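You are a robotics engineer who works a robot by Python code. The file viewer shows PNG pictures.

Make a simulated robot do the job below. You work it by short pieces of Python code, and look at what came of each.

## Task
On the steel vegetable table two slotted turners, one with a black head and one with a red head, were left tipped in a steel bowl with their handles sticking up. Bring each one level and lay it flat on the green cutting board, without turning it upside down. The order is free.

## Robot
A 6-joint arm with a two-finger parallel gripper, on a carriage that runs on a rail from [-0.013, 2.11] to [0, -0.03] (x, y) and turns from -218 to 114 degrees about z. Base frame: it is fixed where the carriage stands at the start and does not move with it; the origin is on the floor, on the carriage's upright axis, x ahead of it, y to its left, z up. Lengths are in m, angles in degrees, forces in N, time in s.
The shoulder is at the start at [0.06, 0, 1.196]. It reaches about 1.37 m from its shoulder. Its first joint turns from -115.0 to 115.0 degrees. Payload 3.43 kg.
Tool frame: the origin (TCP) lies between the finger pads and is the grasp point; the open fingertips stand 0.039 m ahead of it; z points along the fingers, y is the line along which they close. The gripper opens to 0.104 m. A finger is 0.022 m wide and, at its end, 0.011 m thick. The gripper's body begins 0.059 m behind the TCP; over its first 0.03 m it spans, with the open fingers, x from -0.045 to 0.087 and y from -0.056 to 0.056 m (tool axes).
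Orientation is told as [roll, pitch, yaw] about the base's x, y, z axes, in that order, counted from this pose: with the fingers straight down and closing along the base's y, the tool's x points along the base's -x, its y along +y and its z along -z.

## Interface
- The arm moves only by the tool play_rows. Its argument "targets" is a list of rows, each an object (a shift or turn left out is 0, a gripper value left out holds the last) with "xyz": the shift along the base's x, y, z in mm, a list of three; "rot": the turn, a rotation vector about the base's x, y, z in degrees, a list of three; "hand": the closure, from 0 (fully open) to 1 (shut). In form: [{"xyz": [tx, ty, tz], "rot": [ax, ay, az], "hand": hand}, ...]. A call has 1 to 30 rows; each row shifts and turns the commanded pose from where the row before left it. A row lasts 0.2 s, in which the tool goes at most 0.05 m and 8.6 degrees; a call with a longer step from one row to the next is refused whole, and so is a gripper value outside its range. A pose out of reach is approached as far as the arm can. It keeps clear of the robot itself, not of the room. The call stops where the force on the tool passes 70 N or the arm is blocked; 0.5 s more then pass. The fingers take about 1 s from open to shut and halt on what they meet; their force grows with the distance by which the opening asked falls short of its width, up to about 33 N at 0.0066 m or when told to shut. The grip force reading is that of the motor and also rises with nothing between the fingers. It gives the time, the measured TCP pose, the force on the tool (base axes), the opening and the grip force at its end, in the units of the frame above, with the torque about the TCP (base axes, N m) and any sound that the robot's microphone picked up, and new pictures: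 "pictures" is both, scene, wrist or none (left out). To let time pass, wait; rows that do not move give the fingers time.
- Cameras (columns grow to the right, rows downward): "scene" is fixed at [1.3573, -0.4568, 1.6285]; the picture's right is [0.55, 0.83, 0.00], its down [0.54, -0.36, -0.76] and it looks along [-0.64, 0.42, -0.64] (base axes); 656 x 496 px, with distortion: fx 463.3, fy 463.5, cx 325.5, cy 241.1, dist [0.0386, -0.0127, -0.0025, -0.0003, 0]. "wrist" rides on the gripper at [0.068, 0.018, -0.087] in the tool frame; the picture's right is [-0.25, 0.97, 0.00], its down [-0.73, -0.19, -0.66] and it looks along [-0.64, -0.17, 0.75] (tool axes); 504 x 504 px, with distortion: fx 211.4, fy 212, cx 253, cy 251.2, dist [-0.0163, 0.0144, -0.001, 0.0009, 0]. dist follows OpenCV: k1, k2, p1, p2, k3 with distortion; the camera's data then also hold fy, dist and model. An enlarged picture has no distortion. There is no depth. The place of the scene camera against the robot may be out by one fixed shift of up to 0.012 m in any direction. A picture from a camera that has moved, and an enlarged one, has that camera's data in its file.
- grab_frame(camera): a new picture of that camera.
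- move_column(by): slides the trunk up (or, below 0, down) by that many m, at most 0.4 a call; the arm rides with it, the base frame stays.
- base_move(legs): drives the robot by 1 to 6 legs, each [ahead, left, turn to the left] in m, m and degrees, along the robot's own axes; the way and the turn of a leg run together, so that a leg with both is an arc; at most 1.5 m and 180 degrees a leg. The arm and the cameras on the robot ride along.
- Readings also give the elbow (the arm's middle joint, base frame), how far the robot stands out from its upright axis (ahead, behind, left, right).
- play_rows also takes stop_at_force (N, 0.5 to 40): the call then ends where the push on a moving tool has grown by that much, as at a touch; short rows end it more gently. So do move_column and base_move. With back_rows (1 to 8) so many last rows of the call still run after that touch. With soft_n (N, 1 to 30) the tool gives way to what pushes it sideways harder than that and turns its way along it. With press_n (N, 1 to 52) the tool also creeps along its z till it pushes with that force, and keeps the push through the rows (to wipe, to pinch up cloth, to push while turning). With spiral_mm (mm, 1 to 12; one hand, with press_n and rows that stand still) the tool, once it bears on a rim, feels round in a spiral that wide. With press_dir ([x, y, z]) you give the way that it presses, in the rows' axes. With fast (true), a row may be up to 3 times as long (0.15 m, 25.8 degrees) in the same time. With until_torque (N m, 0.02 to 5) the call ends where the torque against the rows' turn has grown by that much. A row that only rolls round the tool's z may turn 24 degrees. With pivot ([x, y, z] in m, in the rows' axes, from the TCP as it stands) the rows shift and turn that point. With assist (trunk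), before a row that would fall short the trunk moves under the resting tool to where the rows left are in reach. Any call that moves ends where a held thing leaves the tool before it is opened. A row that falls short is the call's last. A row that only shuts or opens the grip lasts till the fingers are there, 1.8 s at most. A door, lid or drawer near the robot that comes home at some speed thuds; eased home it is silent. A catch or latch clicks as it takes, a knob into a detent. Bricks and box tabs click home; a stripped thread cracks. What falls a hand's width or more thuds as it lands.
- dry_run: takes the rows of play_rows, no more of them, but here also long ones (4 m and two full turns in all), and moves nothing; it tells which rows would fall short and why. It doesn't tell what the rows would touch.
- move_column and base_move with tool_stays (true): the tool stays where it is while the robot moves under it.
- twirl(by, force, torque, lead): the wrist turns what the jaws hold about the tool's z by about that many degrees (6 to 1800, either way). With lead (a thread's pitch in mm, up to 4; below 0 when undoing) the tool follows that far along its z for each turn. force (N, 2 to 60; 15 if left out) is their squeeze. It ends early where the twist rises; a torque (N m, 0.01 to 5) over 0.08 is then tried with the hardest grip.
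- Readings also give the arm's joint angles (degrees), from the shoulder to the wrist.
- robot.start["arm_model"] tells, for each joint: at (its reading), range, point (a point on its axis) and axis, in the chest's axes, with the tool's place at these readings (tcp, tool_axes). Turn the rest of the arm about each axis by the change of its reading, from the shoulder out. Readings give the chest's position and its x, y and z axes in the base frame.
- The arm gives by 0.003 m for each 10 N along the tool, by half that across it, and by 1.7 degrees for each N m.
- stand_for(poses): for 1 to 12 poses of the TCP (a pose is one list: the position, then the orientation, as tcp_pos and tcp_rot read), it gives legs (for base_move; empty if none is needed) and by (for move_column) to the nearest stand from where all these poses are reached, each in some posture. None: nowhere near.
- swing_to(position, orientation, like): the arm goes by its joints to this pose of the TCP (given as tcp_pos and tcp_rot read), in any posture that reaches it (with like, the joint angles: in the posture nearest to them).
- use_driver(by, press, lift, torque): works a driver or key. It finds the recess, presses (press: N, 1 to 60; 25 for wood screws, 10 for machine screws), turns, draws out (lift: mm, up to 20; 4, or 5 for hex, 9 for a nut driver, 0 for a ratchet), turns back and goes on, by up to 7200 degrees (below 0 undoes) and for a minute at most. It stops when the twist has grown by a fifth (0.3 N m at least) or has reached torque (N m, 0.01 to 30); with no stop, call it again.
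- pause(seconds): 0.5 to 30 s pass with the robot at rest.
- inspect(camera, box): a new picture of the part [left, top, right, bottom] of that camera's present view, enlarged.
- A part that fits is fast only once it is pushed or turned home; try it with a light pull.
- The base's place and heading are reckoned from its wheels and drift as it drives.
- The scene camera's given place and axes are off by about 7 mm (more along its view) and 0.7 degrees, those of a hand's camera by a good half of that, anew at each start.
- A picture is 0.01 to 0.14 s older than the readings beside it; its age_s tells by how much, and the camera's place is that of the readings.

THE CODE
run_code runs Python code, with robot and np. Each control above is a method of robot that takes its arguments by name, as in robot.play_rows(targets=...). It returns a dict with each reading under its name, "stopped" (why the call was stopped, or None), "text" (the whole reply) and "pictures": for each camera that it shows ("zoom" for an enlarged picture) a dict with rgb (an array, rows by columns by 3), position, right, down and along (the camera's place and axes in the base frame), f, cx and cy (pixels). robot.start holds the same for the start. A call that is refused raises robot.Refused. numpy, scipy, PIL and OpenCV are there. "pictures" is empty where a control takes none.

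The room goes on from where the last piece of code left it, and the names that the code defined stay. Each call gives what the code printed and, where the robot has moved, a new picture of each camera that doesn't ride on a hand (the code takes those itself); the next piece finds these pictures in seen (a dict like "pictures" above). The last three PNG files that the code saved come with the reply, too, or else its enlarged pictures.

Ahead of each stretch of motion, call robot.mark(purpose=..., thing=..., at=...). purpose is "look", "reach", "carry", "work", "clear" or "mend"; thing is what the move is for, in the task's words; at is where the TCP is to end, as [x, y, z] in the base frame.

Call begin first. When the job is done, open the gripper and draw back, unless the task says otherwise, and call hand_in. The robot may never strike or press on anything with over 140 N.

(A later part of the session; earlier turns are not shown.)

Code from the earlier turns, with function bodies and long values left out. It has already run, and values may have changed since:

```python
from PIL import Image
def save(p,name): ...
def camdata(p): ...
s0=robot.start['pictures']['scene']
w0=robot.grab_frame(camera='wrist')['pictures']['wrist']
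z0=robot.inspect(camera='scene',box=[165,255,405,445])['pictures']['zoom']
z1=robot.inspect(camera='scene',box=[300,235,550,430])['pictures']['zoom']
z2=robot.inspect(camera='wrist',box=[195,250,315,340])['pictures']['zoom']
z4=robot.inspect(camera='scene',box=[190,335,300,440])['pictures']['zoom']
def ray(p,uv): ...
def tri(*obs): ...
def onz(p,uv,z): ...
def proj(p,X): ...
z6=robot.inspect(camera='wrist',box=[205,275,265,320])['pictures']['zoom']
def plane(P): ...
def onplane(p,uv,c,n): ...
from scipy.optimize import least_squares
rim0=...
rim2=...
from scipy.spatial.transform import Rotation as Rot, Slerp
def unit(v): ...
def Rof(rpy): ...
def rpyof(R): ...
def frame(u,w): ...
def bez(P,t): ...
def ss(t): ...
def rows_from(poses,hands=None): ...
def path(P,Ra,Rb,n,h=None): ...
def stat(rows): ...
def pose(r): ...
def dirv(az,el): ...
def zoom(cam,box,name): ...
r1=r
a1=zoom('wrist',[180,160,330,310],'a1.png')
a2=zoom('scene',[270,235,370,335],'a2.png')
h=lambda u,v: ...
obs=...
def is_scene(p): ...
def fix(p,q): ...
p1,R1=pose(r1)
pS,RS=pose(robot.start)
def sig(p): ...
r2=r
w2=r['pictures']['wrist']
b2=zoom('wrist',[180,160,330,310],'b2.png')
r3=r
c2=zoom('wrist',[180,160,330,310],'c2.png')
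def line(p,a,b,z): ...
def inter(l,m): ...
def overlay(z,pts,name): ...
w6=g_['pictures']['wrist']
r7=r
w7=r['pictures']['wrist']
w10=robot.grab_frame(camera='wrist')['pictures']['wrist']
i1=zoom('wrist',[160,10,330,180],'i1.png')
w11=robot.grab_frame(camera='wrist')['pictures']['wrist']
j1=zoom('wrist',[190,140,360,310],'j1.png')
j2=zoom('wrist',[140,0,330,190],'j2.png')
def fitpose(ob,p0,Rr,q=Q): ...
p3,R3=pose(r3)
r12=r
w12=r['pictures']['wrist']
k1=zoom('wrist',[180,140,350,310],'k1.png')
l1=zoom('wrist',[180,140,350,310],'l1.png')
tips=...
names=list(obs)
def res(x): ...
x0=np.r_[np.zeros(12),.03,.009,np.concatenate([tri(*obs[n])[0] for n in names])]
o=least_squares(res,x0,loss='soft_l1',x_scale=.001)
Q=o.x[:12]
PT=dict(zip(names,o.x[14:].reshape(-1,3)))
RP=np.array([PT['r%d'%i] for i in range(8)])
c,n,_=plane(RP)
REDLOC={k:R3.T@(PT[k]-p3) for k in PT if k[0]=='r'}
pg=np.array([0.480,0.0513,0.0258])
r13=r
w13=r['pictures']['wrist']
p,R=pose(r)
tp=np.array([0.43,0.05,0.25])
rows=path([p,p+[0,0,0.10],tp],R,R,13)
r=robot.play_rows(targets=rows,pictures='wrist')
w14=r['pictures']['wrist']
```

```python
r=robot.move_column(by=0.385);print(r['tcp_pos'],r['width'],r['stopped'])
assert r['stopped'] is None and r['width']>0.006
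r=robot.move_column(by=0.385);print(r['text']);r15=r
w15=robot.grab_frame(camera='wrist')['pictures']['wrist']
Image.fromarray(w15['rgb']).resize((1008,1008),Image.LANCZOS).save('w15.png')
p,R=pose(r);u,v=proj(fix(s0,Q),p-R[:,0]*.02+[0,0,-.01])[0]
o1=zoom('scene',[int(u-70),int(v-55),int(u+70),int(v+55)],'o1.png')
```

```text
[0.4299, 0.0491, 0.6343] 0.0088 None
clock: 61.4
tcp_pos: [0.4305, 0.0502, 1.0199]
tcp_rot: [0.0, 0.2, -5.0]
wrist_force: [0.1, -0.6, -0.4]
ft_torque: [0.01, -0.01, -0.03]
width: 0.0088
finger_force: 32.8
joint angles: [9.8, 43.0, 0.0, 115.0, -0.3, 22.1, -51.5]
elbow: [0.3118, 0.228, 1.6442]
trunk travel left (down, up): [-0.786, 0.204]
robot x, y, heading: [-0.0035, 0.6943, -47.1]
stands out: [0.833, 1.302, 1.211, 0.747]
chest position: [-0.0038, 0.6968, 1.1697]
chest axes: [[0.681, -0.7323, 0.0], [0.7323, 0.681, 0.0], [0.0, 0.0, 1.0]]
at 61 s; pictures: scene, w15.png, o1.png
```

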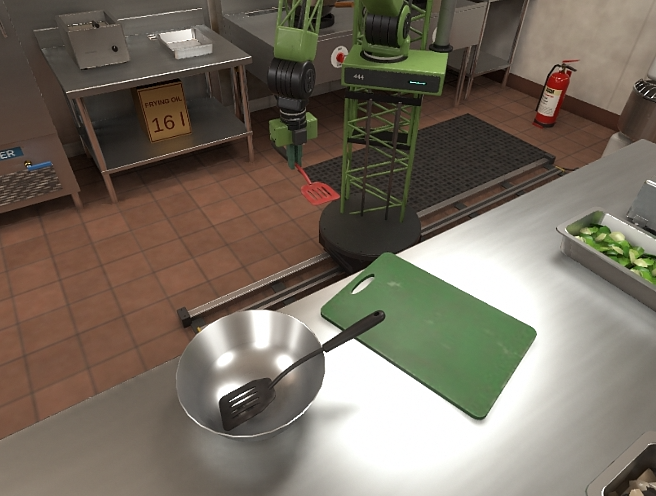

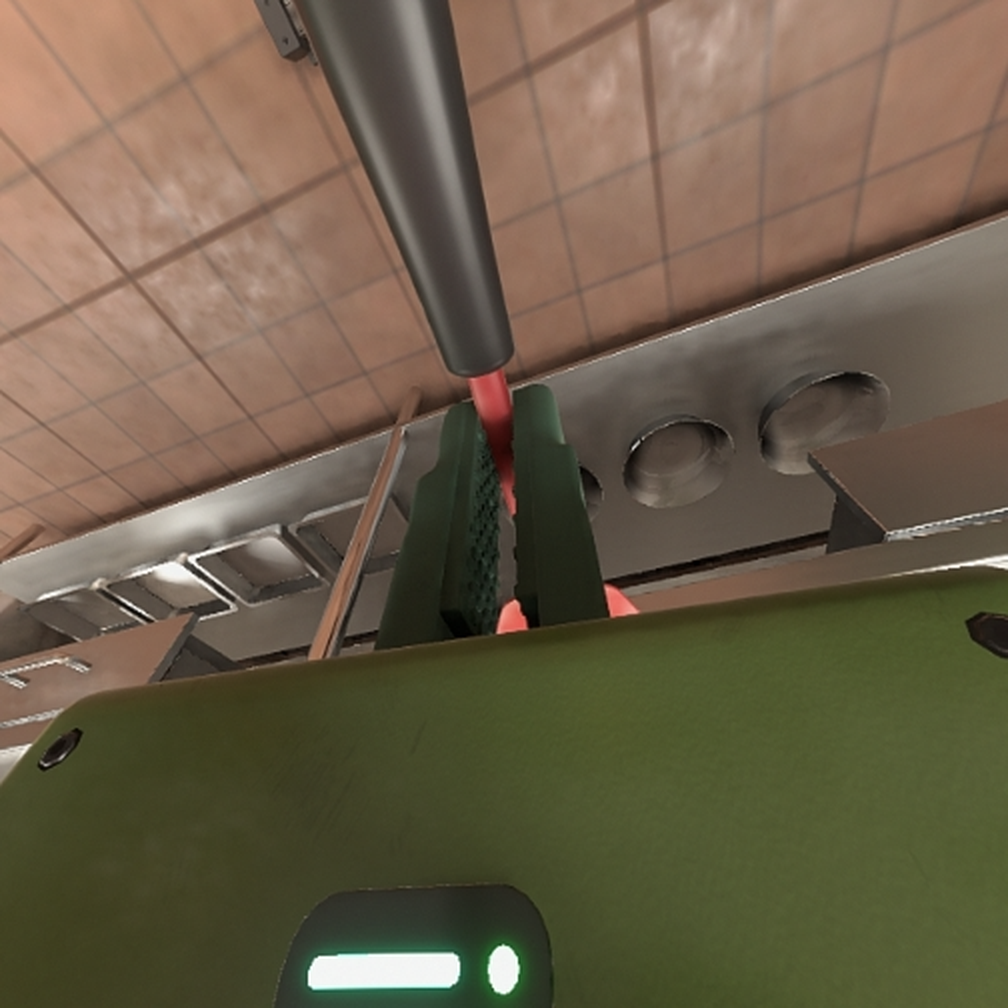

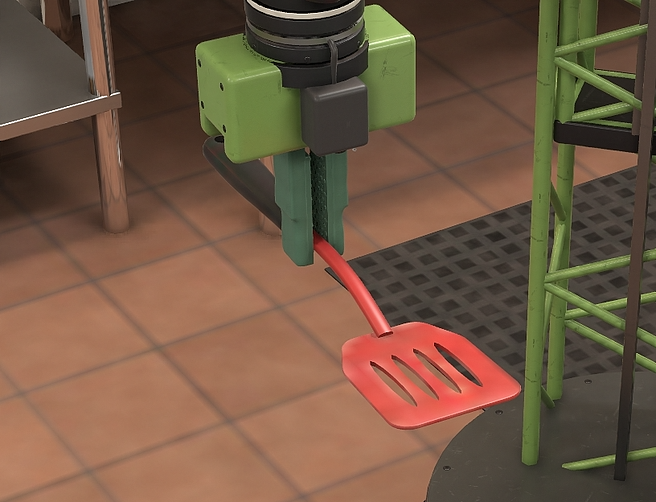

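```python
z1f=fix(z1,Q);ZB=0.890
L=[line(z1f,(66,186),(218,49),ZB),line(z1f,(246,46),(606,238),ZB),line(z1f,(612,261),(487,459),ZB),line(z1f,(460,464),(66,209),ZB)]
BC=np.array([inter(L[i-1],L[i]) for i in range(4)]);print(BC,[np.linalg.norm(BC[i]-BC[i-1]) for i in range(4)])
bc=BC.mean(0);bu=unit(BC[2]+BC[3]-BC[0]-BC[1]);bv=np.array([-bu[1],bu[0]]);baz=np.degrees(np.arctan2(bu[1],bu[0]));print(bc,baz)
place_r=np.r_[bc+bv*0.06-bu*0.0175,ZB+0.027];Rp=Rof([0,0.2,baz]);hov=place_r+[0,0,0.02]
p,R=pose(r)
rows=path([p,[0.7,0.09,1.03],np.r_[hov[:2],1.02],hov],R,Rp,24);stat(rows)
dr=robot.dry_run(targets=rows)['text'];print(dr);assert 'every row' in dr
robot.mark(purpose='carry',thing='slotted turner with the red head',at=[float(x) for x in place_r])
r=robot.play_rows(targets=rows,pictures='wrist');print(r['text']);r16=r;print(hov)
w16=r['pictures']['wrist']
Image.fromarray(w16['rgb']).resize((1008,1008),Image.LANCZOS).save('w16.png')
q1=zoom('scene',[350,235,550,385],'q1.png')
```

```text
[[ 0.8096 -0.1199]
 [ 0.729   0.1322]
 [ 1.0936  0.2384]
 [ 1.168  -0.0069]] [np.float64(0.37583755232059013), np.float64(0.2646778734529156), np.float64(0.37978617563525235), np.float64(0.2563573338682202)]
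[0.95  0.061] 16.863565789077995
24 rows; max step 38.94712586234857 1.3633097301927992
every row is in reach
clock: 66.5
tcp_pos: [0.9161, 0.113, 0.9372]
tcp_rot: [-0.2, 0.3, 16.8]
wrist_force: [0.2, 0.3, -1.0]
ft_torque: [0.01, 0.01, -0.03]
width: 0.0088
finger_force: 33.2
joint angles: [-15.5, 65.9, 0.0, 63.9, -0.3, 50.2, -48.2]
elbow: [0.5895, 0.3132, 1.4113]
joints allow a turn about the tool's z of: [220.0, -120.0]
trunk travel left (down, up): [-0.786, 0.204]
robot x, y, heading: [-0.0035, 0.6943, -47.1]
stands out: [1.122, 1.302, 1.211, 0.747]
chest position: [-0.0038, 0.6968, 1.1697]
chest axes: [[0.681, -0.7323, 0.0], [0.7323, 0.681, 0.0], [0.0, 0.0, 1.0]]
[0.9159 0.1133 0.937 ]
at 67 s; pictures: scene, w16.png, q1.png
```

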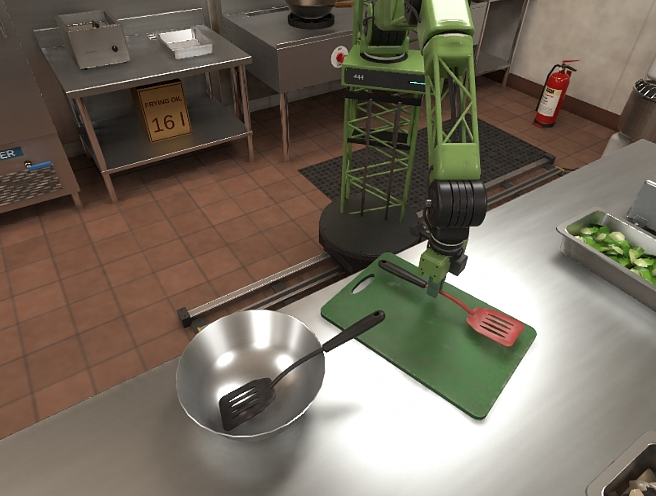

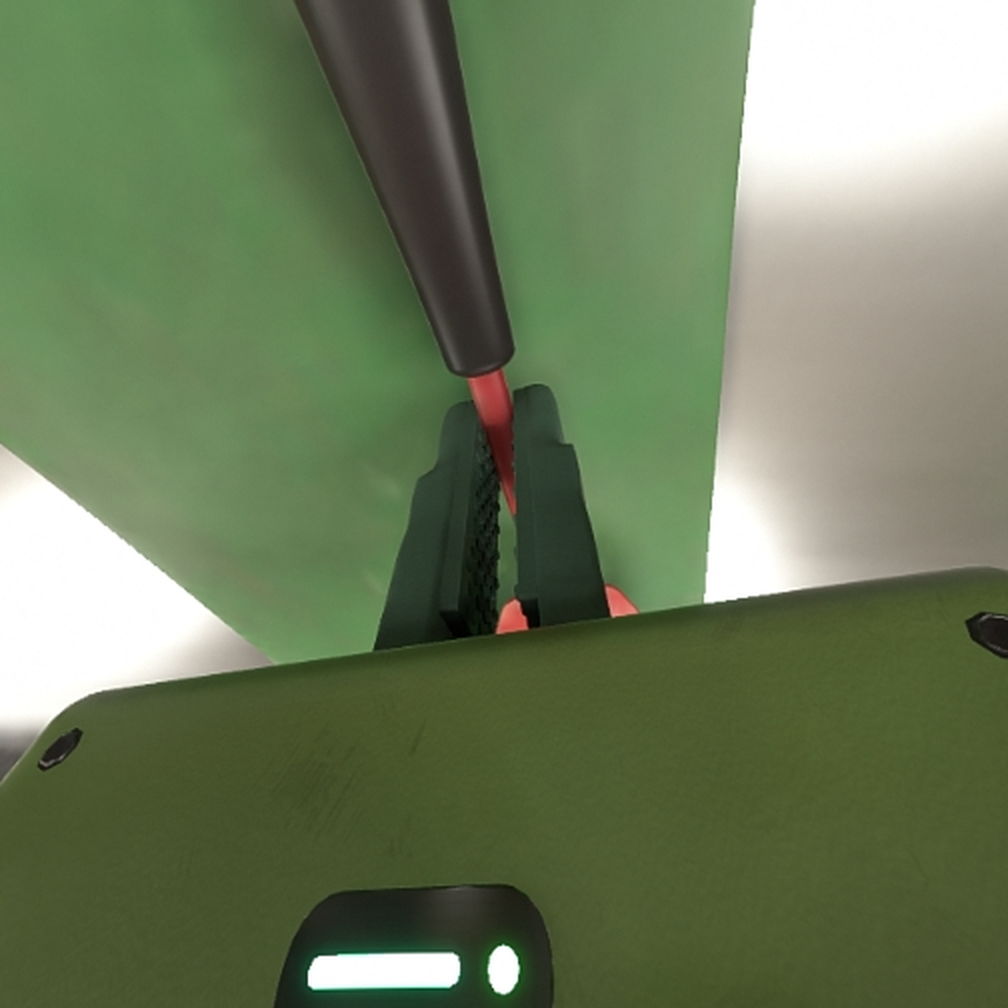

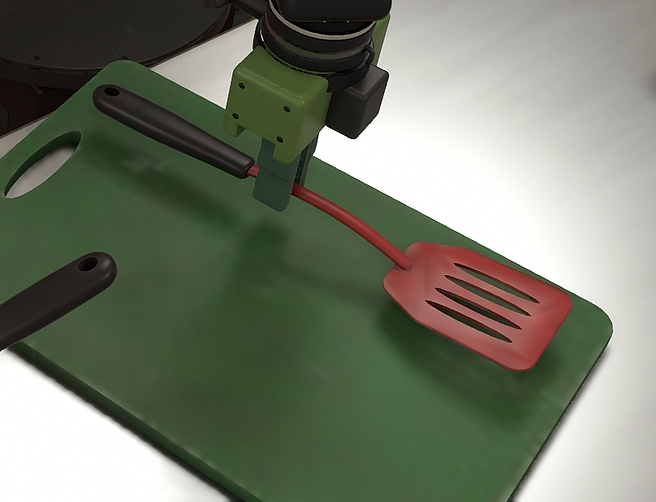

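```python
def bl(X): d=np.array(X)[:2]-bc;return np.array([d@bu,d@bv])
q1f=fix(q1,Q)
E=bl(onz(q1f,(94,93),ZB+0.028));Tp=bl(onz(q1f,(553,337),ZB+0.028));print(E,Tp,bl(onz(q1f,(250,169),ZB+.033)))
p,R=pose(r)
off=-(E[0]+Tp[0])/2;print(off)
assert abs(off)<0.015
tgt=np.r_[p[:2]+bu*off,ZB+0.027-0.005]
rows=path([p,np.r_[tgt[:2],p[2]-.008],np.r_[tgt[:2],p[2]-.015],tgt],R,R,10);stat(rows)
r=robot.play_rows(targets=rows,stop_at_force=2.5,pictures='wrist');print(r['text']);r17=r
q2=zoom('scene',[350,235,550,385],'q2.png')
q3=zoom('wrist',[180,140,350,310],'q3.png')
```

```text
[-0.1634  0.0556] [0.1654 0.0598] [-0.0408  0.0579]
-0.0009911869249075722
10 rows; max step 3.6609875852282396 0.0
clock: 68.8
tcp_pos: [0.9141, 0.1129, 0.9174]
tcp_rot: [-0.2, 0.3, 16.8]
wrist_force: [0.4, -0.2, 0.5]
ft_torque: [0.0, 0.04, 0.01]
width: 0.0088
finger_force: 32.2
joint angles: [-15.5, 66.9, 0.0, 63.9, -0.3, 49.2, -48.2]
elbow: [0.5955, 0.3107, 1.4009]
joints allow a turn about the tool's z of: [220.0, -120.0]
trunk travel left (down, up): [-0.785, 0.205]
robot x, y, heading: [-0.0035, 0.6943, -47.1]
stands out: [1.122, 1.302, 1.211, 0.747]
chest position: [-0.0038, 0.6968, 1.1696]
chest axes: [[0.681, -0.7323, 0.0], [0.7323, 0.681, 0.0], [0.0, 0.0, 1.0]]
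stopped in row 9: the force on the tool changed by as much as was asked; the commanded pose now lies on the row's line, as far along as the tool got
at 69 s; pictures: scene, q2.png, q3.png
```

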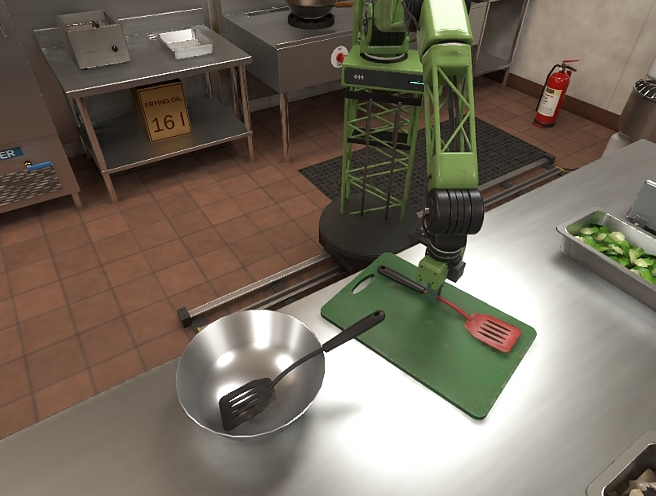

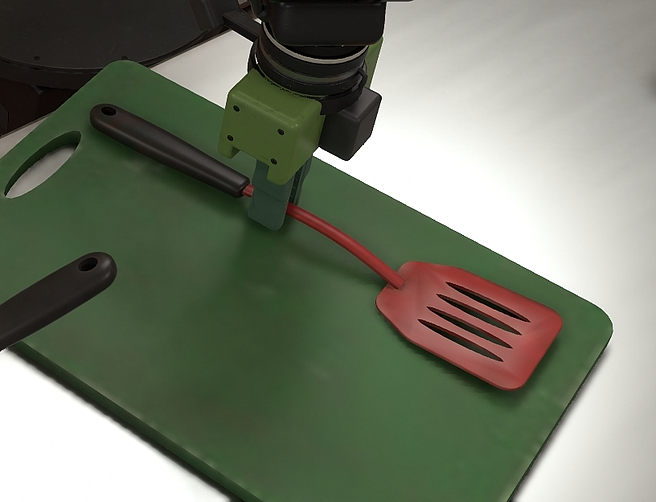

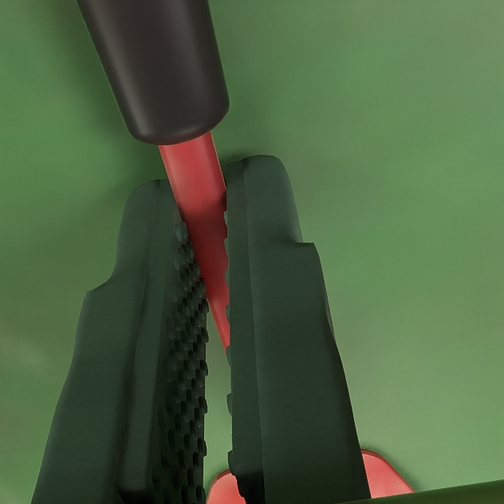

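```python
p,R=pose(r)
# red model in the hand (= level) frame
ob=[(q2,'rhole',(107,112)),(q2,'rhs',(246,189)),(q2,'rneck',(399,284)),(q2,'r4',(418,319)),(q2,'r5',(427,307)),(q2,'r6',(437,294)),(q2,'r7',(446,282)),(q2,'r0',(504,362)),(q2,'r1',(513,348)),(q2,'r2',(522,335)),(q2,'r3',(531,321))]
pf,Rf,e=fitpose(ob,p+R[:,0]*.065,R);print(rpyof(Rf),e,{k:R.T@(pf+Rf@REDLOC[k]-p) for k in('rhole','rhs','rneck','r1')})
pairs=[('rhole','bhole'),('rhs','bhs'),('rneck','bneck'),('r3','b0'),('r7','b2'),('r6','b3'),('r5','b4')]
A=np.array([REDLOC[a] for a,b in pairs]);B=np.array([PT[b] for a,b in pairs])
rot,_=Rot.align_vectors(B-B.mean(0),A-A.mean(0));Rb=rot.as_matrix();pb=B.mean(0)-Rb@A.mean(0);print(pb,rpyof(Rb),np.linalg.norm(pb+A@Rb.T-B,axis=1))
t1=robot.inspect(camera='scene',box=[205,295,395,440])['pictures']['zoom'];overlay(t1,[pb+Rb@v for v in REDLOC.values()],'t1.png')
t2=zoom('scene',[190,335,300,440],'t2.png')
def resr(q):
    out=[]
    for c,Ls in((z0,rim0),(z2,rim2)):
        for uv in Ls:
            X=onz(fix(c,Q),uv,q[2]);out.append(np.hypot(*(X[:2]-q[:2]))-q[3])
    return out
RIM=least_squares(resr,[.9,-.28,.97,.12]).x;print('rim',RIM)
print([R3.T@(onplane(fix(z6,Q),uv,p3,R3[:,1])-p3) for uv in[(485,255),(440,260),(400,262),(360,261),(320,254),(280,240)]])
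```

```text
[-0.2069 -1.6692 16.3505] 0.6629814622910284 {'rhole': array([ 0.1312, -0.0018,  0.0155]), 'rhs': array([ 0.0214, -0.0028,  0.0161]), 'rneck': array([-0.094 , -0.0036,  0.0214]), 'r1': array([-0.1683, -0.011 ,  0.0151])}
[ 0.9525 -0.164   1.0157] [ 13.3325  20.9498 -98.4214] [0.0006 0.0004 0.0016 0.0011 0.0004 0.0006 0.0006]
rim [ 0.9118 -0.313   0.9726  0.1241]
[array([-0.0465,  0.    ,  0.0225]), array([-0.0668,  0.    ,  0.0207]), array([-0.0856, -0.    ,  0.0201]), array([-0.1054,  0.    ,  0.0207]), array([-0.1267,  0.    ,  0.0242]), array([-0.1499,  0.    ,  0.031 ])]
at 69 s; pictures: t1.png, t2.png
```

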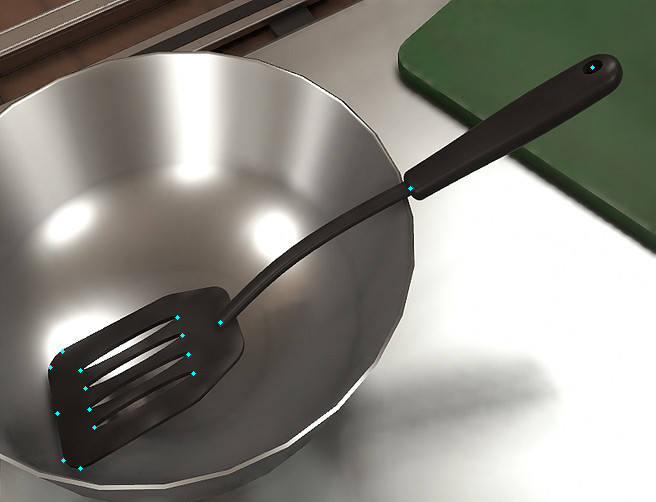

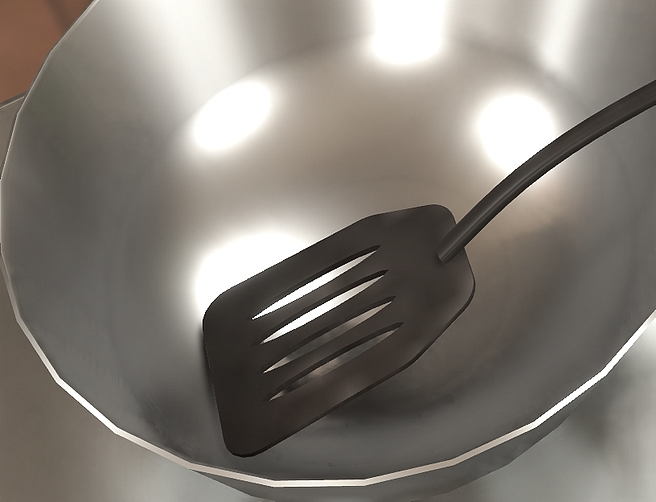

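```python
Rgb=Rb@Rot.from_euler('y',1.7,degrees=True).as_matrix()
pgb=pb+Rb@[-0.09,0,0.0201]-0.009*Rgb[:,2];preb=pgb-0.13*Rgb[:,2];print(pgb,preb,rpyof(Rgb))
for loc in([.011,.024,.025],[.011,-.024,.025],[.011,.024,.01],[.011,.03,0.0],[.011,.03,-.02]):
    X=pgb+Rgb@loc;print(X,np.hypot(*(X[:2]-RIM[:2])))
place_b=np.r_[bc-bv*0.058+bu*0.007,ZB+0.026]
p,R=pose(r)
for d in(0.33,0.40):
    D=np.array([0,d,0])
    ps=[(p,R),(p+[0,0,.08],R),(preb+D,Rgb),(pgb+D,Rgb),(pgb+D+[0,0.04,0.1],Rof([0,0,-95])),(place_b+D+[0,0,.1],Rp),(place_b+D,Rp)]
    print(d,robot.dry_run(targets=rows_from(ps))['text'])
```

```text
[ 0.9433 -0.244   0.9733] [ 0.9065 -0.2879  1.09  ] [ 13.49    22.6034 -97.9968]
[ 0.9746 -0.2309  0.9603] 0.10336904416368552
[ 0.9289 -0.2201  0.9499] 0.09448877553562711
[ 0.9703 -0.2359  0.9737] 0.09676783600847341
[ 0.9732 -0.2406  0.984 ] 0.09488087163326536
[ 0.9675 -0.2474  1.002 ] 0.08606955589024115
0.33 would fall short: row 5, 6 (row 5: the arm would meet the robot's body; short by 0.137 m and 69.0 degrees; no clear posture reaches the last pose from here; with assist the robot looks for a place from which the rows are in reach)
0.4 would fall short: row 5, 6 (row 5: the arm would meet the robot's body; short by 0.204 m and 104.0 degrees; no clear posture reaches the last pose from here; with assist the robot looks for a place from which the rows are in reach)
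at 69 s; pictures: scene
```

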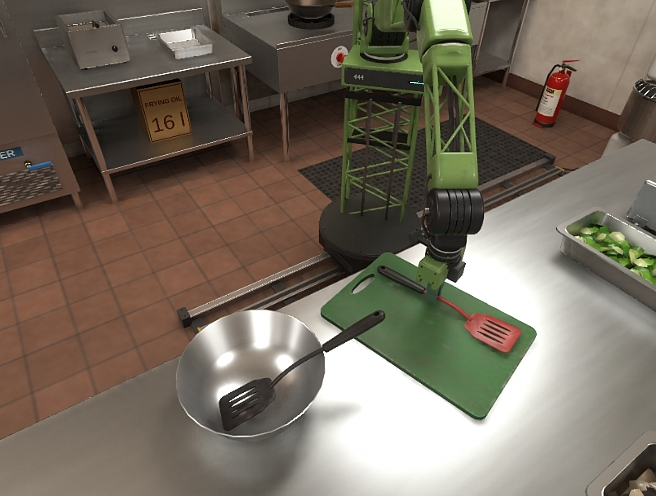

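```python
p,R=pose(r)
preb=pgb-0.14*Rgb[:,2];D=np.array([0,0.39,0]);tp=preb+D
robot.mark(purpose='clear',thing='slotted turner with the red head',at=[float(x) for x in tp])
n_=24
sl=Slerp([0,1],Rot.from_matrix([R,Rgb]))
def trap(t,a=0.25):
    t=float(np.clip(t,0,1));v=1/(1-a)
    return v*t*t/(2*a) if t<a else (1-v*(1-t)**2/(2*a) if t>1-a else v*(t-a/2))
poses=[(bez([p,p+[0,0,.12],tp],trap(i/n_,0.15)),sl(trap((i-5)/(n_-5))).as_matrix()) for i in range(n_+1)]
print([round(pp[2]-p[2],3) for pp,_ in poses[:9]])
rows=[{'hand':0.79}]+rows_from(poses,[None]*6+[0.76]*(n_-5));stat(rows[1:])
r=robot.play_rows(targets=rows,pictures='wrist');print(r['text']);r18=r
w18=r['pictures']['wrist']
Image.fromarray(w18['rgb']).resize((1008,1008),Image.LANCZOS).save('w18.png')
u1=zoom('scene',[350,235,550,385],'u1.png')
```

```text
[np.float64(0.0), np.float64(0.002), np.float64(0.006), np.float64(0.014), np.float64(0.025), np.float64(0.036), np.float64(0.047), np.float64(0.057), np.float64(0.068)]
24 rows; max step 11.009168428230595 8.37530788798222
clock: 74.5
tcp_pos: [0.9057, 0.0991, 1.0992]
tcp_rot: [13.7, 22.6, -97.9]
wrist_force: [0.0, 0.6, 0.3]
ft_torque: [0.0, 0.0, 0.0]
width: 0.0246
finger_force: 0.1
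joint angles: [-9.3, 57.7, 0.0, 64.7, 30.6, 60.1, 46.9]
elbow: [0.5185, 0.2817, 1.5006]
joints allow a turn about the tool's z of: [120.0, -220.0]
trunk travel left (down, up): [-0.785, 0.205]
robot x, y, heading: [-0.0035, 0.6943, -47.1]
stands out: [1.129, 1.302, 1.211, 0.747]
chest position: [-0.0039, 0.6968, 1.1697]
chest axes: [[0.681, -0.7322, 0.0001], [0.7322, 0.681, 0.0001], [-0.0001, 0.0, 1.0]]
at 75 s; pictures: scene, w18.png, u1.png
```

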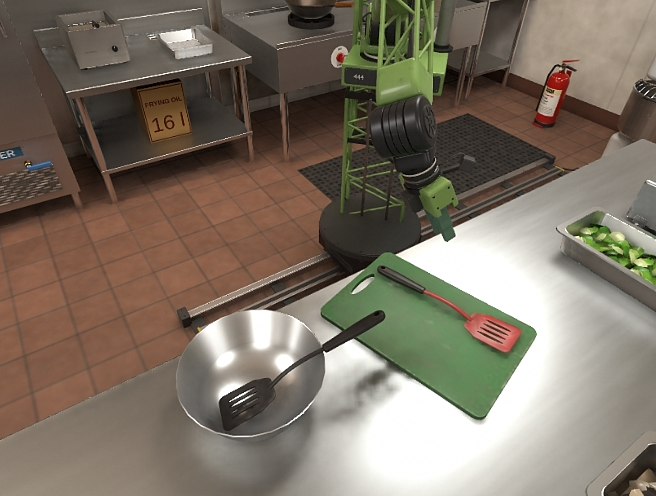

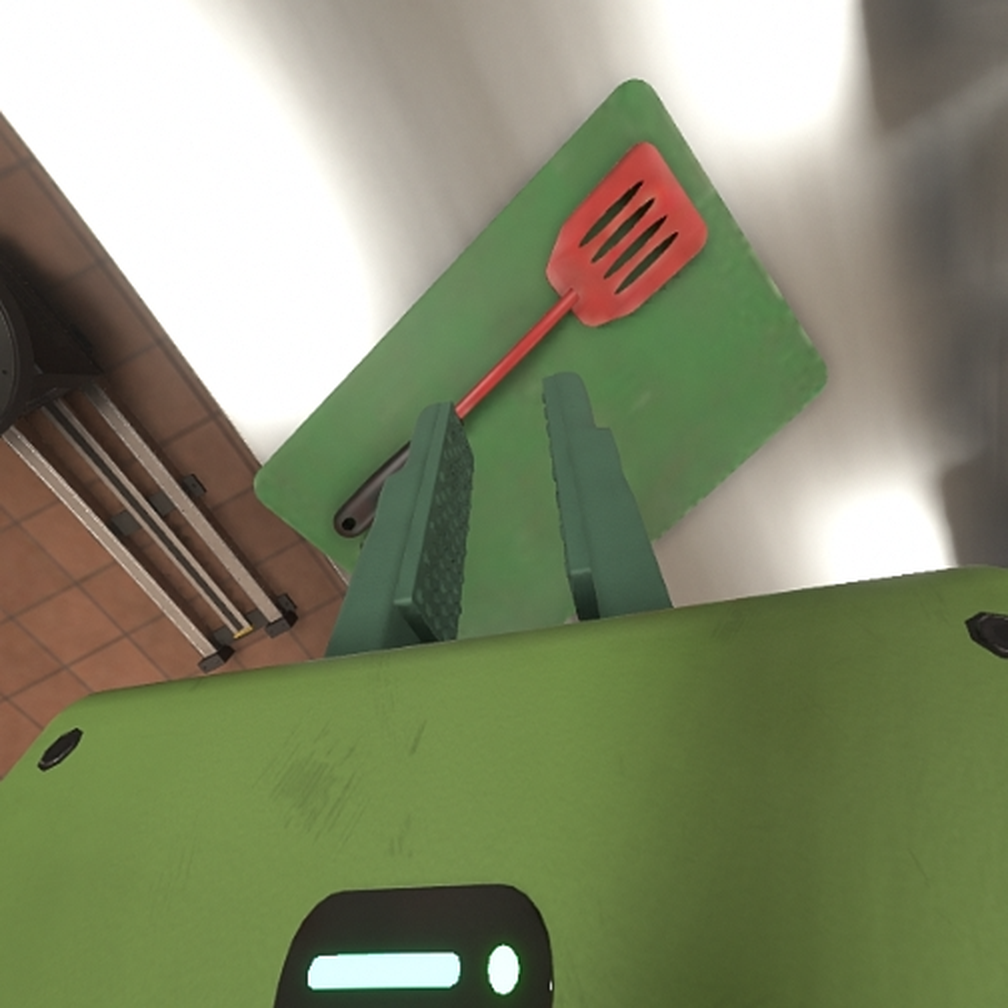

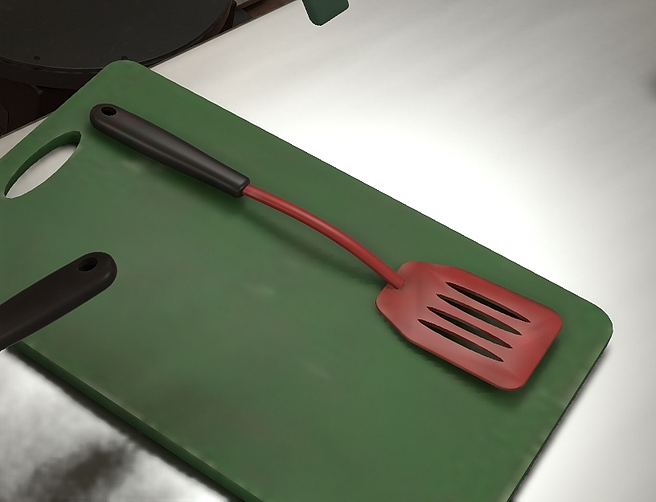

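```python
robot.mark(purpose='reach',thing='slotted turner with the black head',at=[float(x) for x in pgb])
r=robot.base_move(legs=[[0,0,19]],tool_stays=True);print(r['text'])
p,R=pose(r);hd=np.radians(r['robot x, y, heading'][2])
assert abs(p[2]-1.099)<0.01 and np.degrees(hd)>-33
d=(p[1]-preb[1])*np.array([0.0061,-1.0])
r=robot.base_move(legs=[[float(d@[np.cos(hd),np.sin(hd)]),float(d@[-np.sin(hd),np.cos(hd)]),0]]);print(r['text']);r19=r;print(preb)
w19=robot.grab_frame(camera='wrist')['pictures']['wrist']
Image.fromarray(w19['rgb']).resize((1008,1008),Image.LANCZOS).save('w19.png')
v1=zoom('wrist',[170,90,370,290],'v1.png')
v2=robot.inspect(camera='wrist',box=[120,0,420,300])['pictures']['zoom'];overlay(v2,[pb+Rb@v for v in REDLOC.values()],'v2.png')
```

```text
clock: 78.1
tcp_pos: [0.9034, 0.0935, 1.0988]
tcp_rot: [13.8, 22.6, -98.1]
wrist_force: [0.3, 0.5, 0.2]
ft_torque: [-0.04, -0.04, 0.01]
width: 0.0246
finger_force: 0.1
joint angles: [10.8, 57.8, 0.0, 64.5, 30.5, 60.8, 45.6]
elbow: [0.521, 0.2816, 1.4984]
trunk travel left (down, up): [-0.785, 0.205]
robot x, y, heading: [-0.0037, 0.6984, -28.4]
stands out: [1.139, 0.908, 1.506, 0.904]
chest position: [-0.0038, 0.6968, 1.1697]
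chest axes: [[0.88, -0.475, 0.0], [0.475, 0.88, 0.0], [0.0, 0.0, 1.0]]
clock: 80.9
tcp_pos: [0.9055, -0.2925, 1.0984]
tcp_rot: [13.8, 22.6, -98.1]
wrist_force: [-0.2, 0.1, 0.5]
ft_torque: [-0.01, 0.01, 0.03]
width: 0.0246
finger_force: 0.1
joint angles: [10.8, 57.8, 0.0, 64.5, 30.5, 60.8, 45.6]
elbow: [0.524, -0.1058, 1.4989]
trunk travel left (down, up): [-0.785, 0.205]
robot x, y, heading: [-0.0013, 0.3113, -28.2]
stands out: [1.139, 1.094, 1.845, 0.565]
chest position: [-0.0008, 0.3108, 1.1697]
chest axes: [[0.8799, -0.4752, 0.0], [0.4752, 0.8799, 0.0], [0.0, 0.0, 1.0]]
[ 0.9036 -0.2913  1.099 ]
at 81 s; pictures: scene, w19.png, v1.png, v2.png
```

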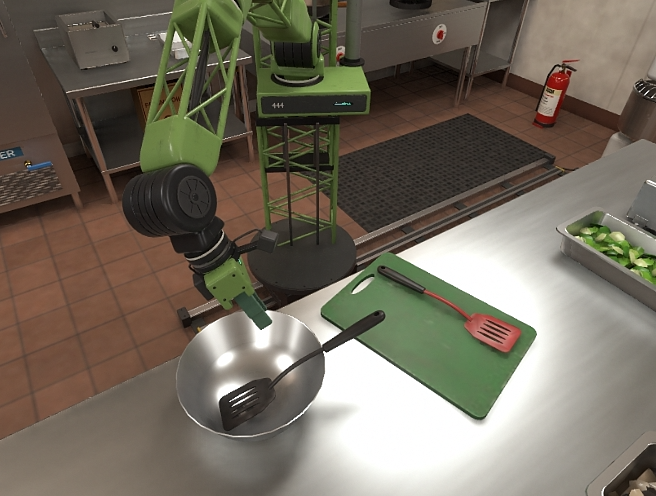

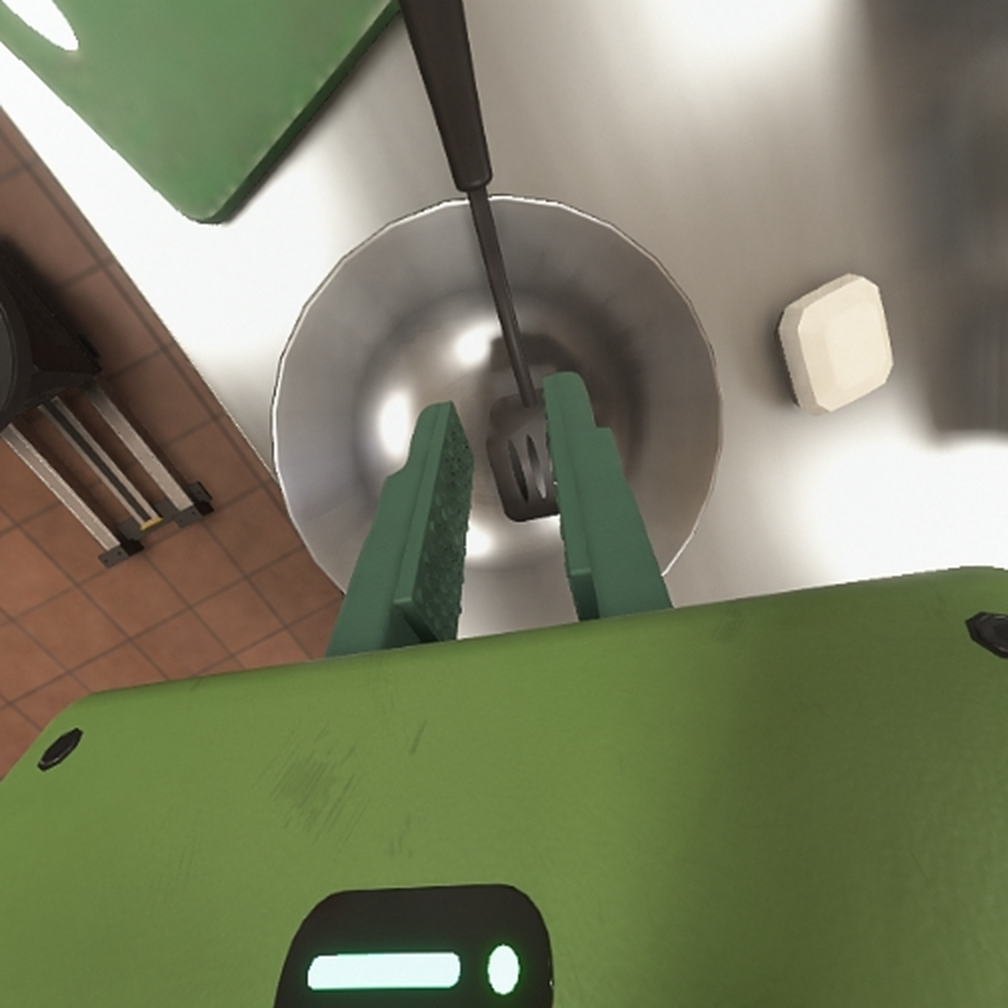

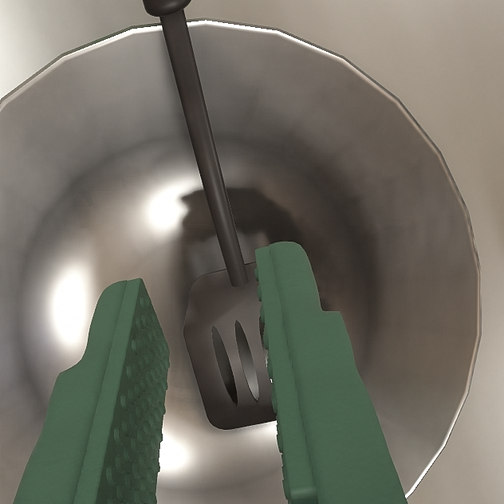

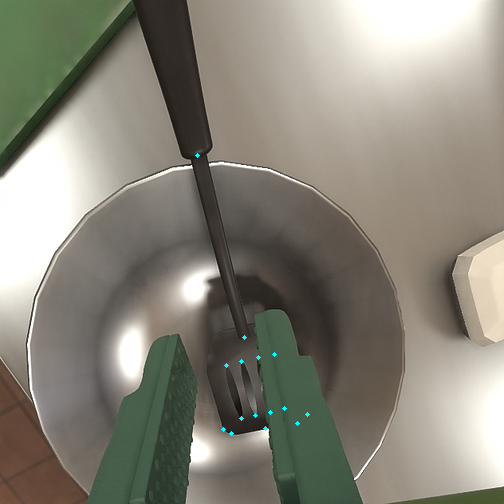

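```python
p,R=pose(r)
offs=[]
for c,k,uv in[(v2,'rhs',(196.5,153)),(v1,'rneck',(240,285)),(v1,'r4',(213,324)),(v1,'r5',(235,319)),(v1,'r0',(236,407)),(v1,'r1',(258,402))]:
    X=pb+Rb@REDLOC[k];Y=onz(fix(c,Q),uv,X[2]);offs.append(Y-X);print(k,Rgb.T@(Y-X))
off=np.mean(offs[:2],0);print(off);assert np.linalg.norm(off)<0.004
tp=pgb+off
rows=path([p,tp-0.06*Rgb[:,2],tp],R,Rgb,12);stat(rows)
robot.mark(purpose='reach',thing='slotted turner with the black head',at=[float(x) for x in tp])
r=robot.play_rows(targets=rows,pictures='wrist');print(r['text']);r20=r;print(tp)
w20=r['pictures']['wrist']
Image.fromarray(w20['rgb']).resize((1008,1008),Image.LANCZOS).save('w20.png')
x1=zoom('wrist',[160,110,360,310],'x1.png')
x2=zoom('scene',[205,295,395,440],'x2.png')
```

```text
rhs [0.0009 0.0002 0.0004]
rneck [-0.0014  0.0002 -0.0005]
r4 [0.0002 0.0004 0.0002]
r5 [ 0.0003 -0.0002  0.0001]
r0 [-0.0014  0.0003 -0.0005]
r1 [-0.0013  0.0008 -0.0004]
[ 0.0001 -0.0003  0.    ]
12 rows; max step 17.55125965485351 0.04487957818614468
clock: 83.6
tcp_pos: [0.9426, -0.243, 0.9741]
tcp_rot: [13.8, 22.6, -98.1]
wrist_force: [-0.3, 0.0, 0.2]
ft_torque: [0.01, -0.01, 0.02]
width: 0.0246
finger_force: 0.0
joint angles: [7.4, 64.3, 0.0, 66.0, 33.8, 52.7, 43.4]
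elbow: [0.5718, -0.0965, 1.4297]
joints allow a turn about the tool's z of: [120.0, -210.0]
trunk travel left (down, up): [-0.785, 0.205]
robot x, y, heading: [-0.0012, 0.3109, -28.2]
stands out: [1.149, 1.094, 1.845, 0.564]
chest position: [-0.0007, 0.3103, 1.1697]
chest axes: [[0.8799, -0.4751, 0.0], [0.4751, 0.8799, 0.0], [0.0, 0.0, 1.0]]
[ 0.9434 -0.2443  0.9733]
at 84 s; pictures: scene, w20.png, x1.png, x2.png
```

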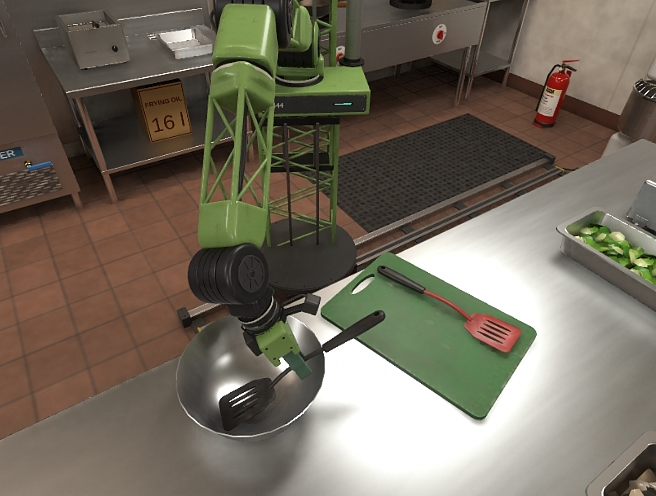

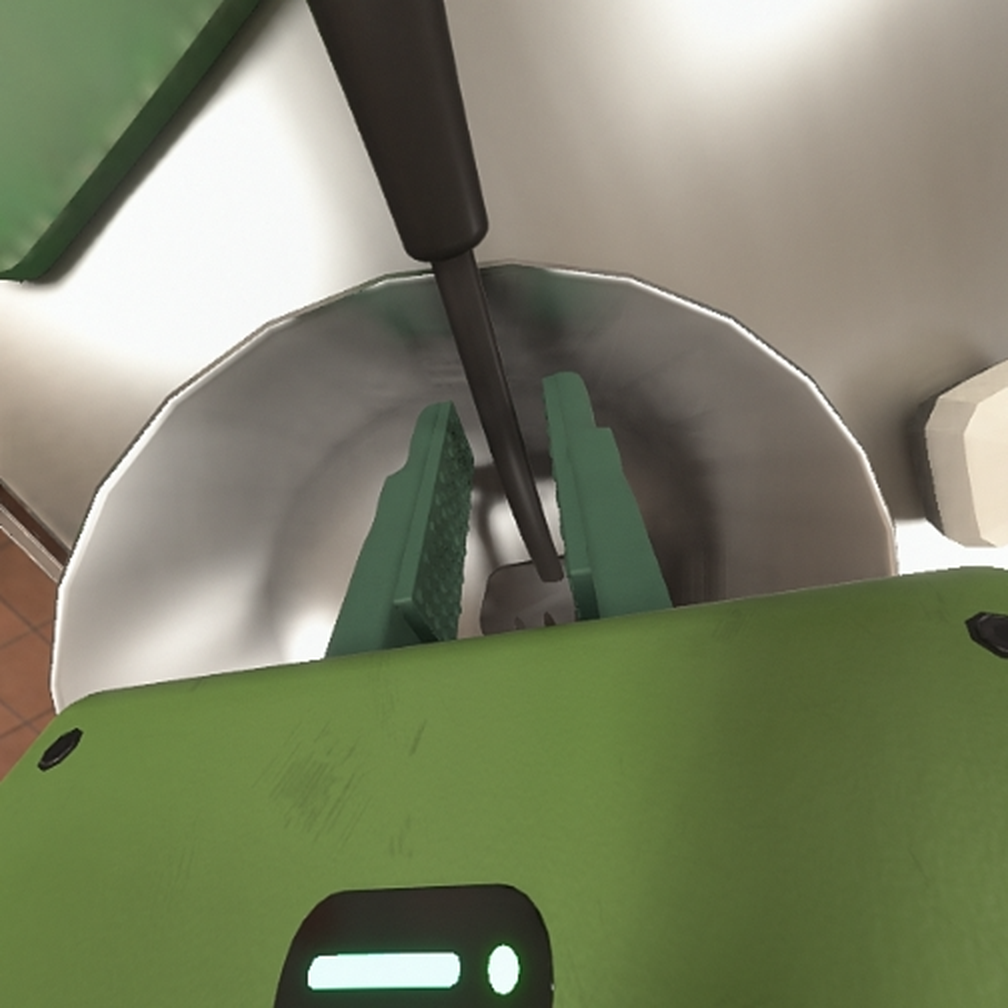

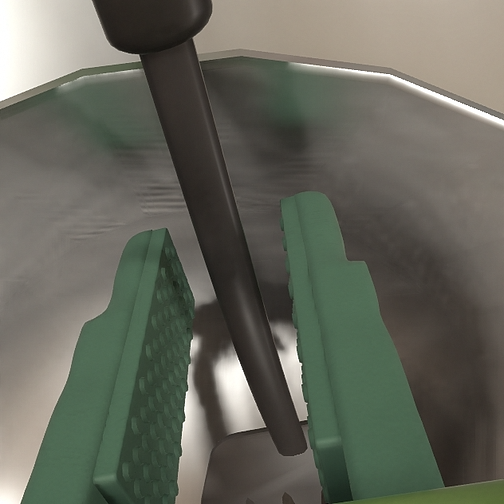

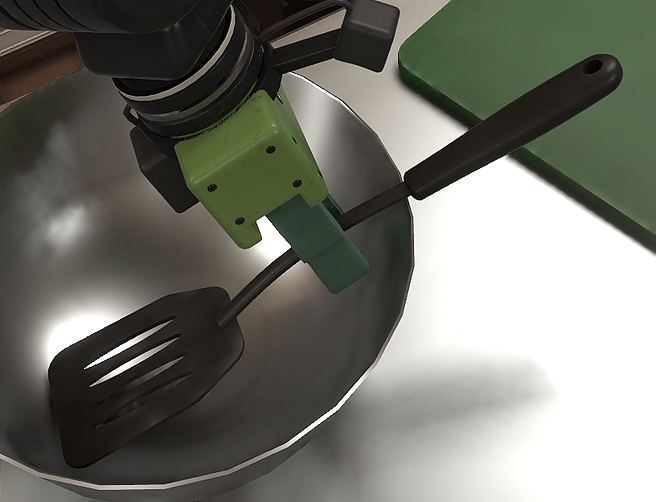

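```python
r=robot.play_rows(targets=[{'hand':1.0}],pictures='wrist');print(r['text']);r21=r
w21=r['pictures']['wrist']
y1=zoom('wrist',[180,140,350,310],'y1.png')
y2=zoom('scene',[205,295,395,440],'y2.png')
p,R=pose(r);print(R.T@(pb+Rb@[-0.09,0,0.0201]-p))
```

```text
clock: 84.4
tcp_pos: [0.9428, -0.2431, 0.9739]
tcp_rot: [13.3, 22.9, -98.2]
wrist_force: [-0.3, -0.6, -0.6]
mean force: [0.3, 0.42, 0.27]
ft_torque: [0.02, -0.01, 0.01]
width: 0.0091
finger_force: 32.6
joint angles: [7.4, 64.4, 0.0, 65.6, 33.4, 53.3, 44.0]
elbow: [0.5719, -0.0933, 1.4281]
joints allow a turn about the tool's z of: [120.0, -210.0]
trunk travel left (down, up): [-0.785, 0.205]
robot x, y, heading: [-0.0012, 0.3109, -28.2]
stands out: [1.15, 1.094, 1.845, 0.564]
chest position: [-0.0007, 0.3103, 1.1696]
chest axes: [[0.8799, -0.4751, 0.0], [0.4751, 0.8799, 0.0], [0.0, 0.0, 1.0]]
[-0.001   0.0005  0.0094]
at 84 s; pictures: scene, y1.png, y2.png
```

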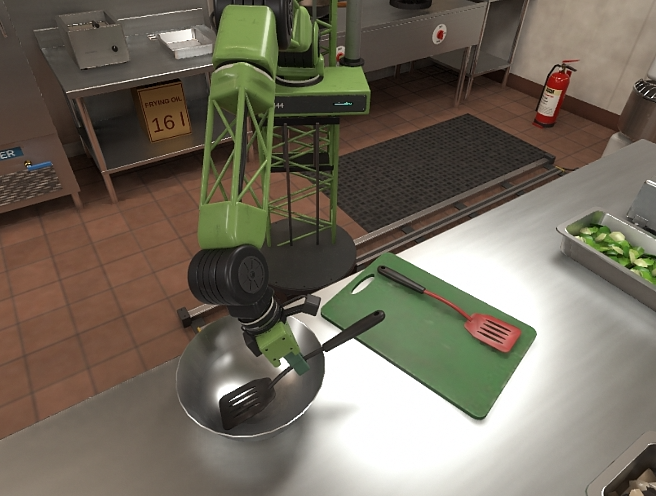

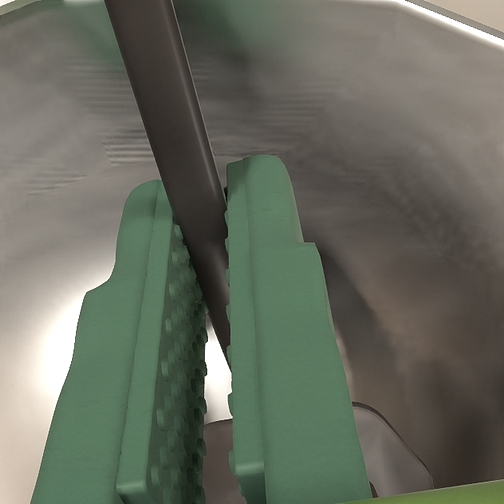

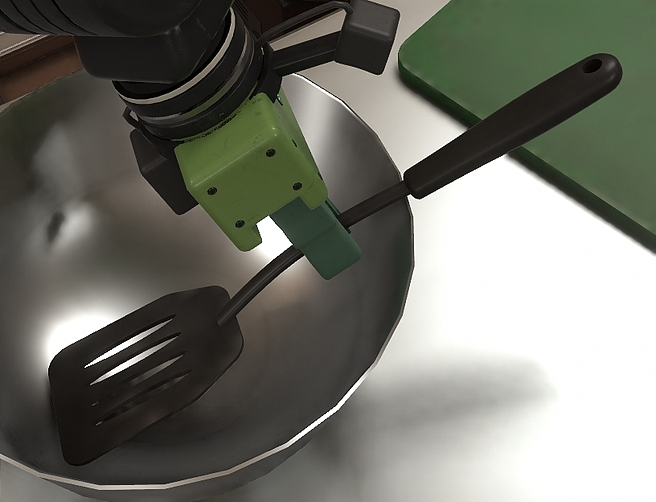

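```python
p,R=pose(r)
BL={k:R.T@(pb+Rb@v-p) for k,v in REDLOC.items()};BL['end']=R.T@(pb+Rb@[0.083,0,0.026]-p)
mid=(BL['end'][0]+BL['e4'][0])/2;print(BL['end'],BL['e4'],mid)
place_b=np.r_[bc-bv*0.06+bu*mid,ZB+0.026];print(place_b)
Rrel=Rgb.T@R   # hand relative to the turner's level frame
up=np.array([0.945,-0.20,1.07]);Rup=Rof([0,0,-92])@Rrel
n_=12
sl=Slerp([0,1],Rot.from_matrix([R,Rup]))
poses=[(bez([p,p+[-0.004,0.012,0.06],up],ss(i/n_)),sl(float(ss((i/n_-0.1)/0.9))).as_matrix()) for i in range(n_+1)]
for pp,RR in poses:
    E=np.array([pp+RR@BL['e%d'%i] for i in range(5)]);print(E[:,2].min().round(3),np.hypot(*(E[:,:2]-RIM[:2]).T).max().round(3),(pp+RR@BL['rhs'])[2].round(3))
rows=rows_from(poses);stat(rows)
robot.mark(purpose='carry',thing='slotted turner with the black head',at=[float(x) for x in place_b])
r=robot.play_rows(targets=rows,pictures='wrist');print(r['text']);r22=r
w22=r['pictures']['wrist']
Image.fromarray(np.hstack([w21['rgb'],w22['rgb']])).resize((1512,756),Image.LANCZOS).save('w22.png')
d2=robot.inspect(camera='scene',box=[170,250,420,445])['pictures']['zoom']
p,R=pose(r);overlay(d2,[p+R@v for v in BL.values()],'d2.png')
```

```text
[ 0.1717 -0.0002  0.0211] [-0.1585 -0.0001  0.0121] 0.006601864857251505
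[0.9738 0.0054 0.916 ]
0.895 0.09 0.979
0.897 0.089 0.982
0.905 0.088 0.988
0.918 0.087 0.996
0.935 0.086 1.005
0.955 0.085 1.015
0.976 0.083 1.025
0.996 0.081 1.034
1.015 0.08 1.041
1.032 0.079 1.047
1.045 0.078 1.052
1.053 0.078 1.055
1.056 0.078 1.056
12 rows; max step 13.26506056928067 3.8110607800658762
clock: 87.1
tcp_pos: [0.9443, -0.2018, 1.071]
tcp_rot: [-0.1, 0.2, -92.1]
wrist_force: [0.4, 0.0, -0.7]
ft_torque: [-0.02, -0.02, 0.0]
width: 0.0091
finger_force: 32.6
joint angles: [0.1, 57.5, 0.0, 66.2, 0.2, 56.4, 63.5]
elbow: [0.5846, -0.0063, 1.5043]
joints allow a turn about the tool's z of: [100.0, -230.0]
trunk travel left (down, up): [-0.785, 0.205]
robot x, y, heading: [-0.0012, 0.3109, -28.2]
stands out: [1.136, 1.094, 1.845, 0.564]
chest position: [-0.0007, 0.3104, 1.1697]
chest axes: [[0.8799, -0.4751, 0.0], [0.4751, 0.8799, 0.0], [0.0, 0.0, 1.0]]
at 87 s; pictures: scene, w22.png, d2.png
```

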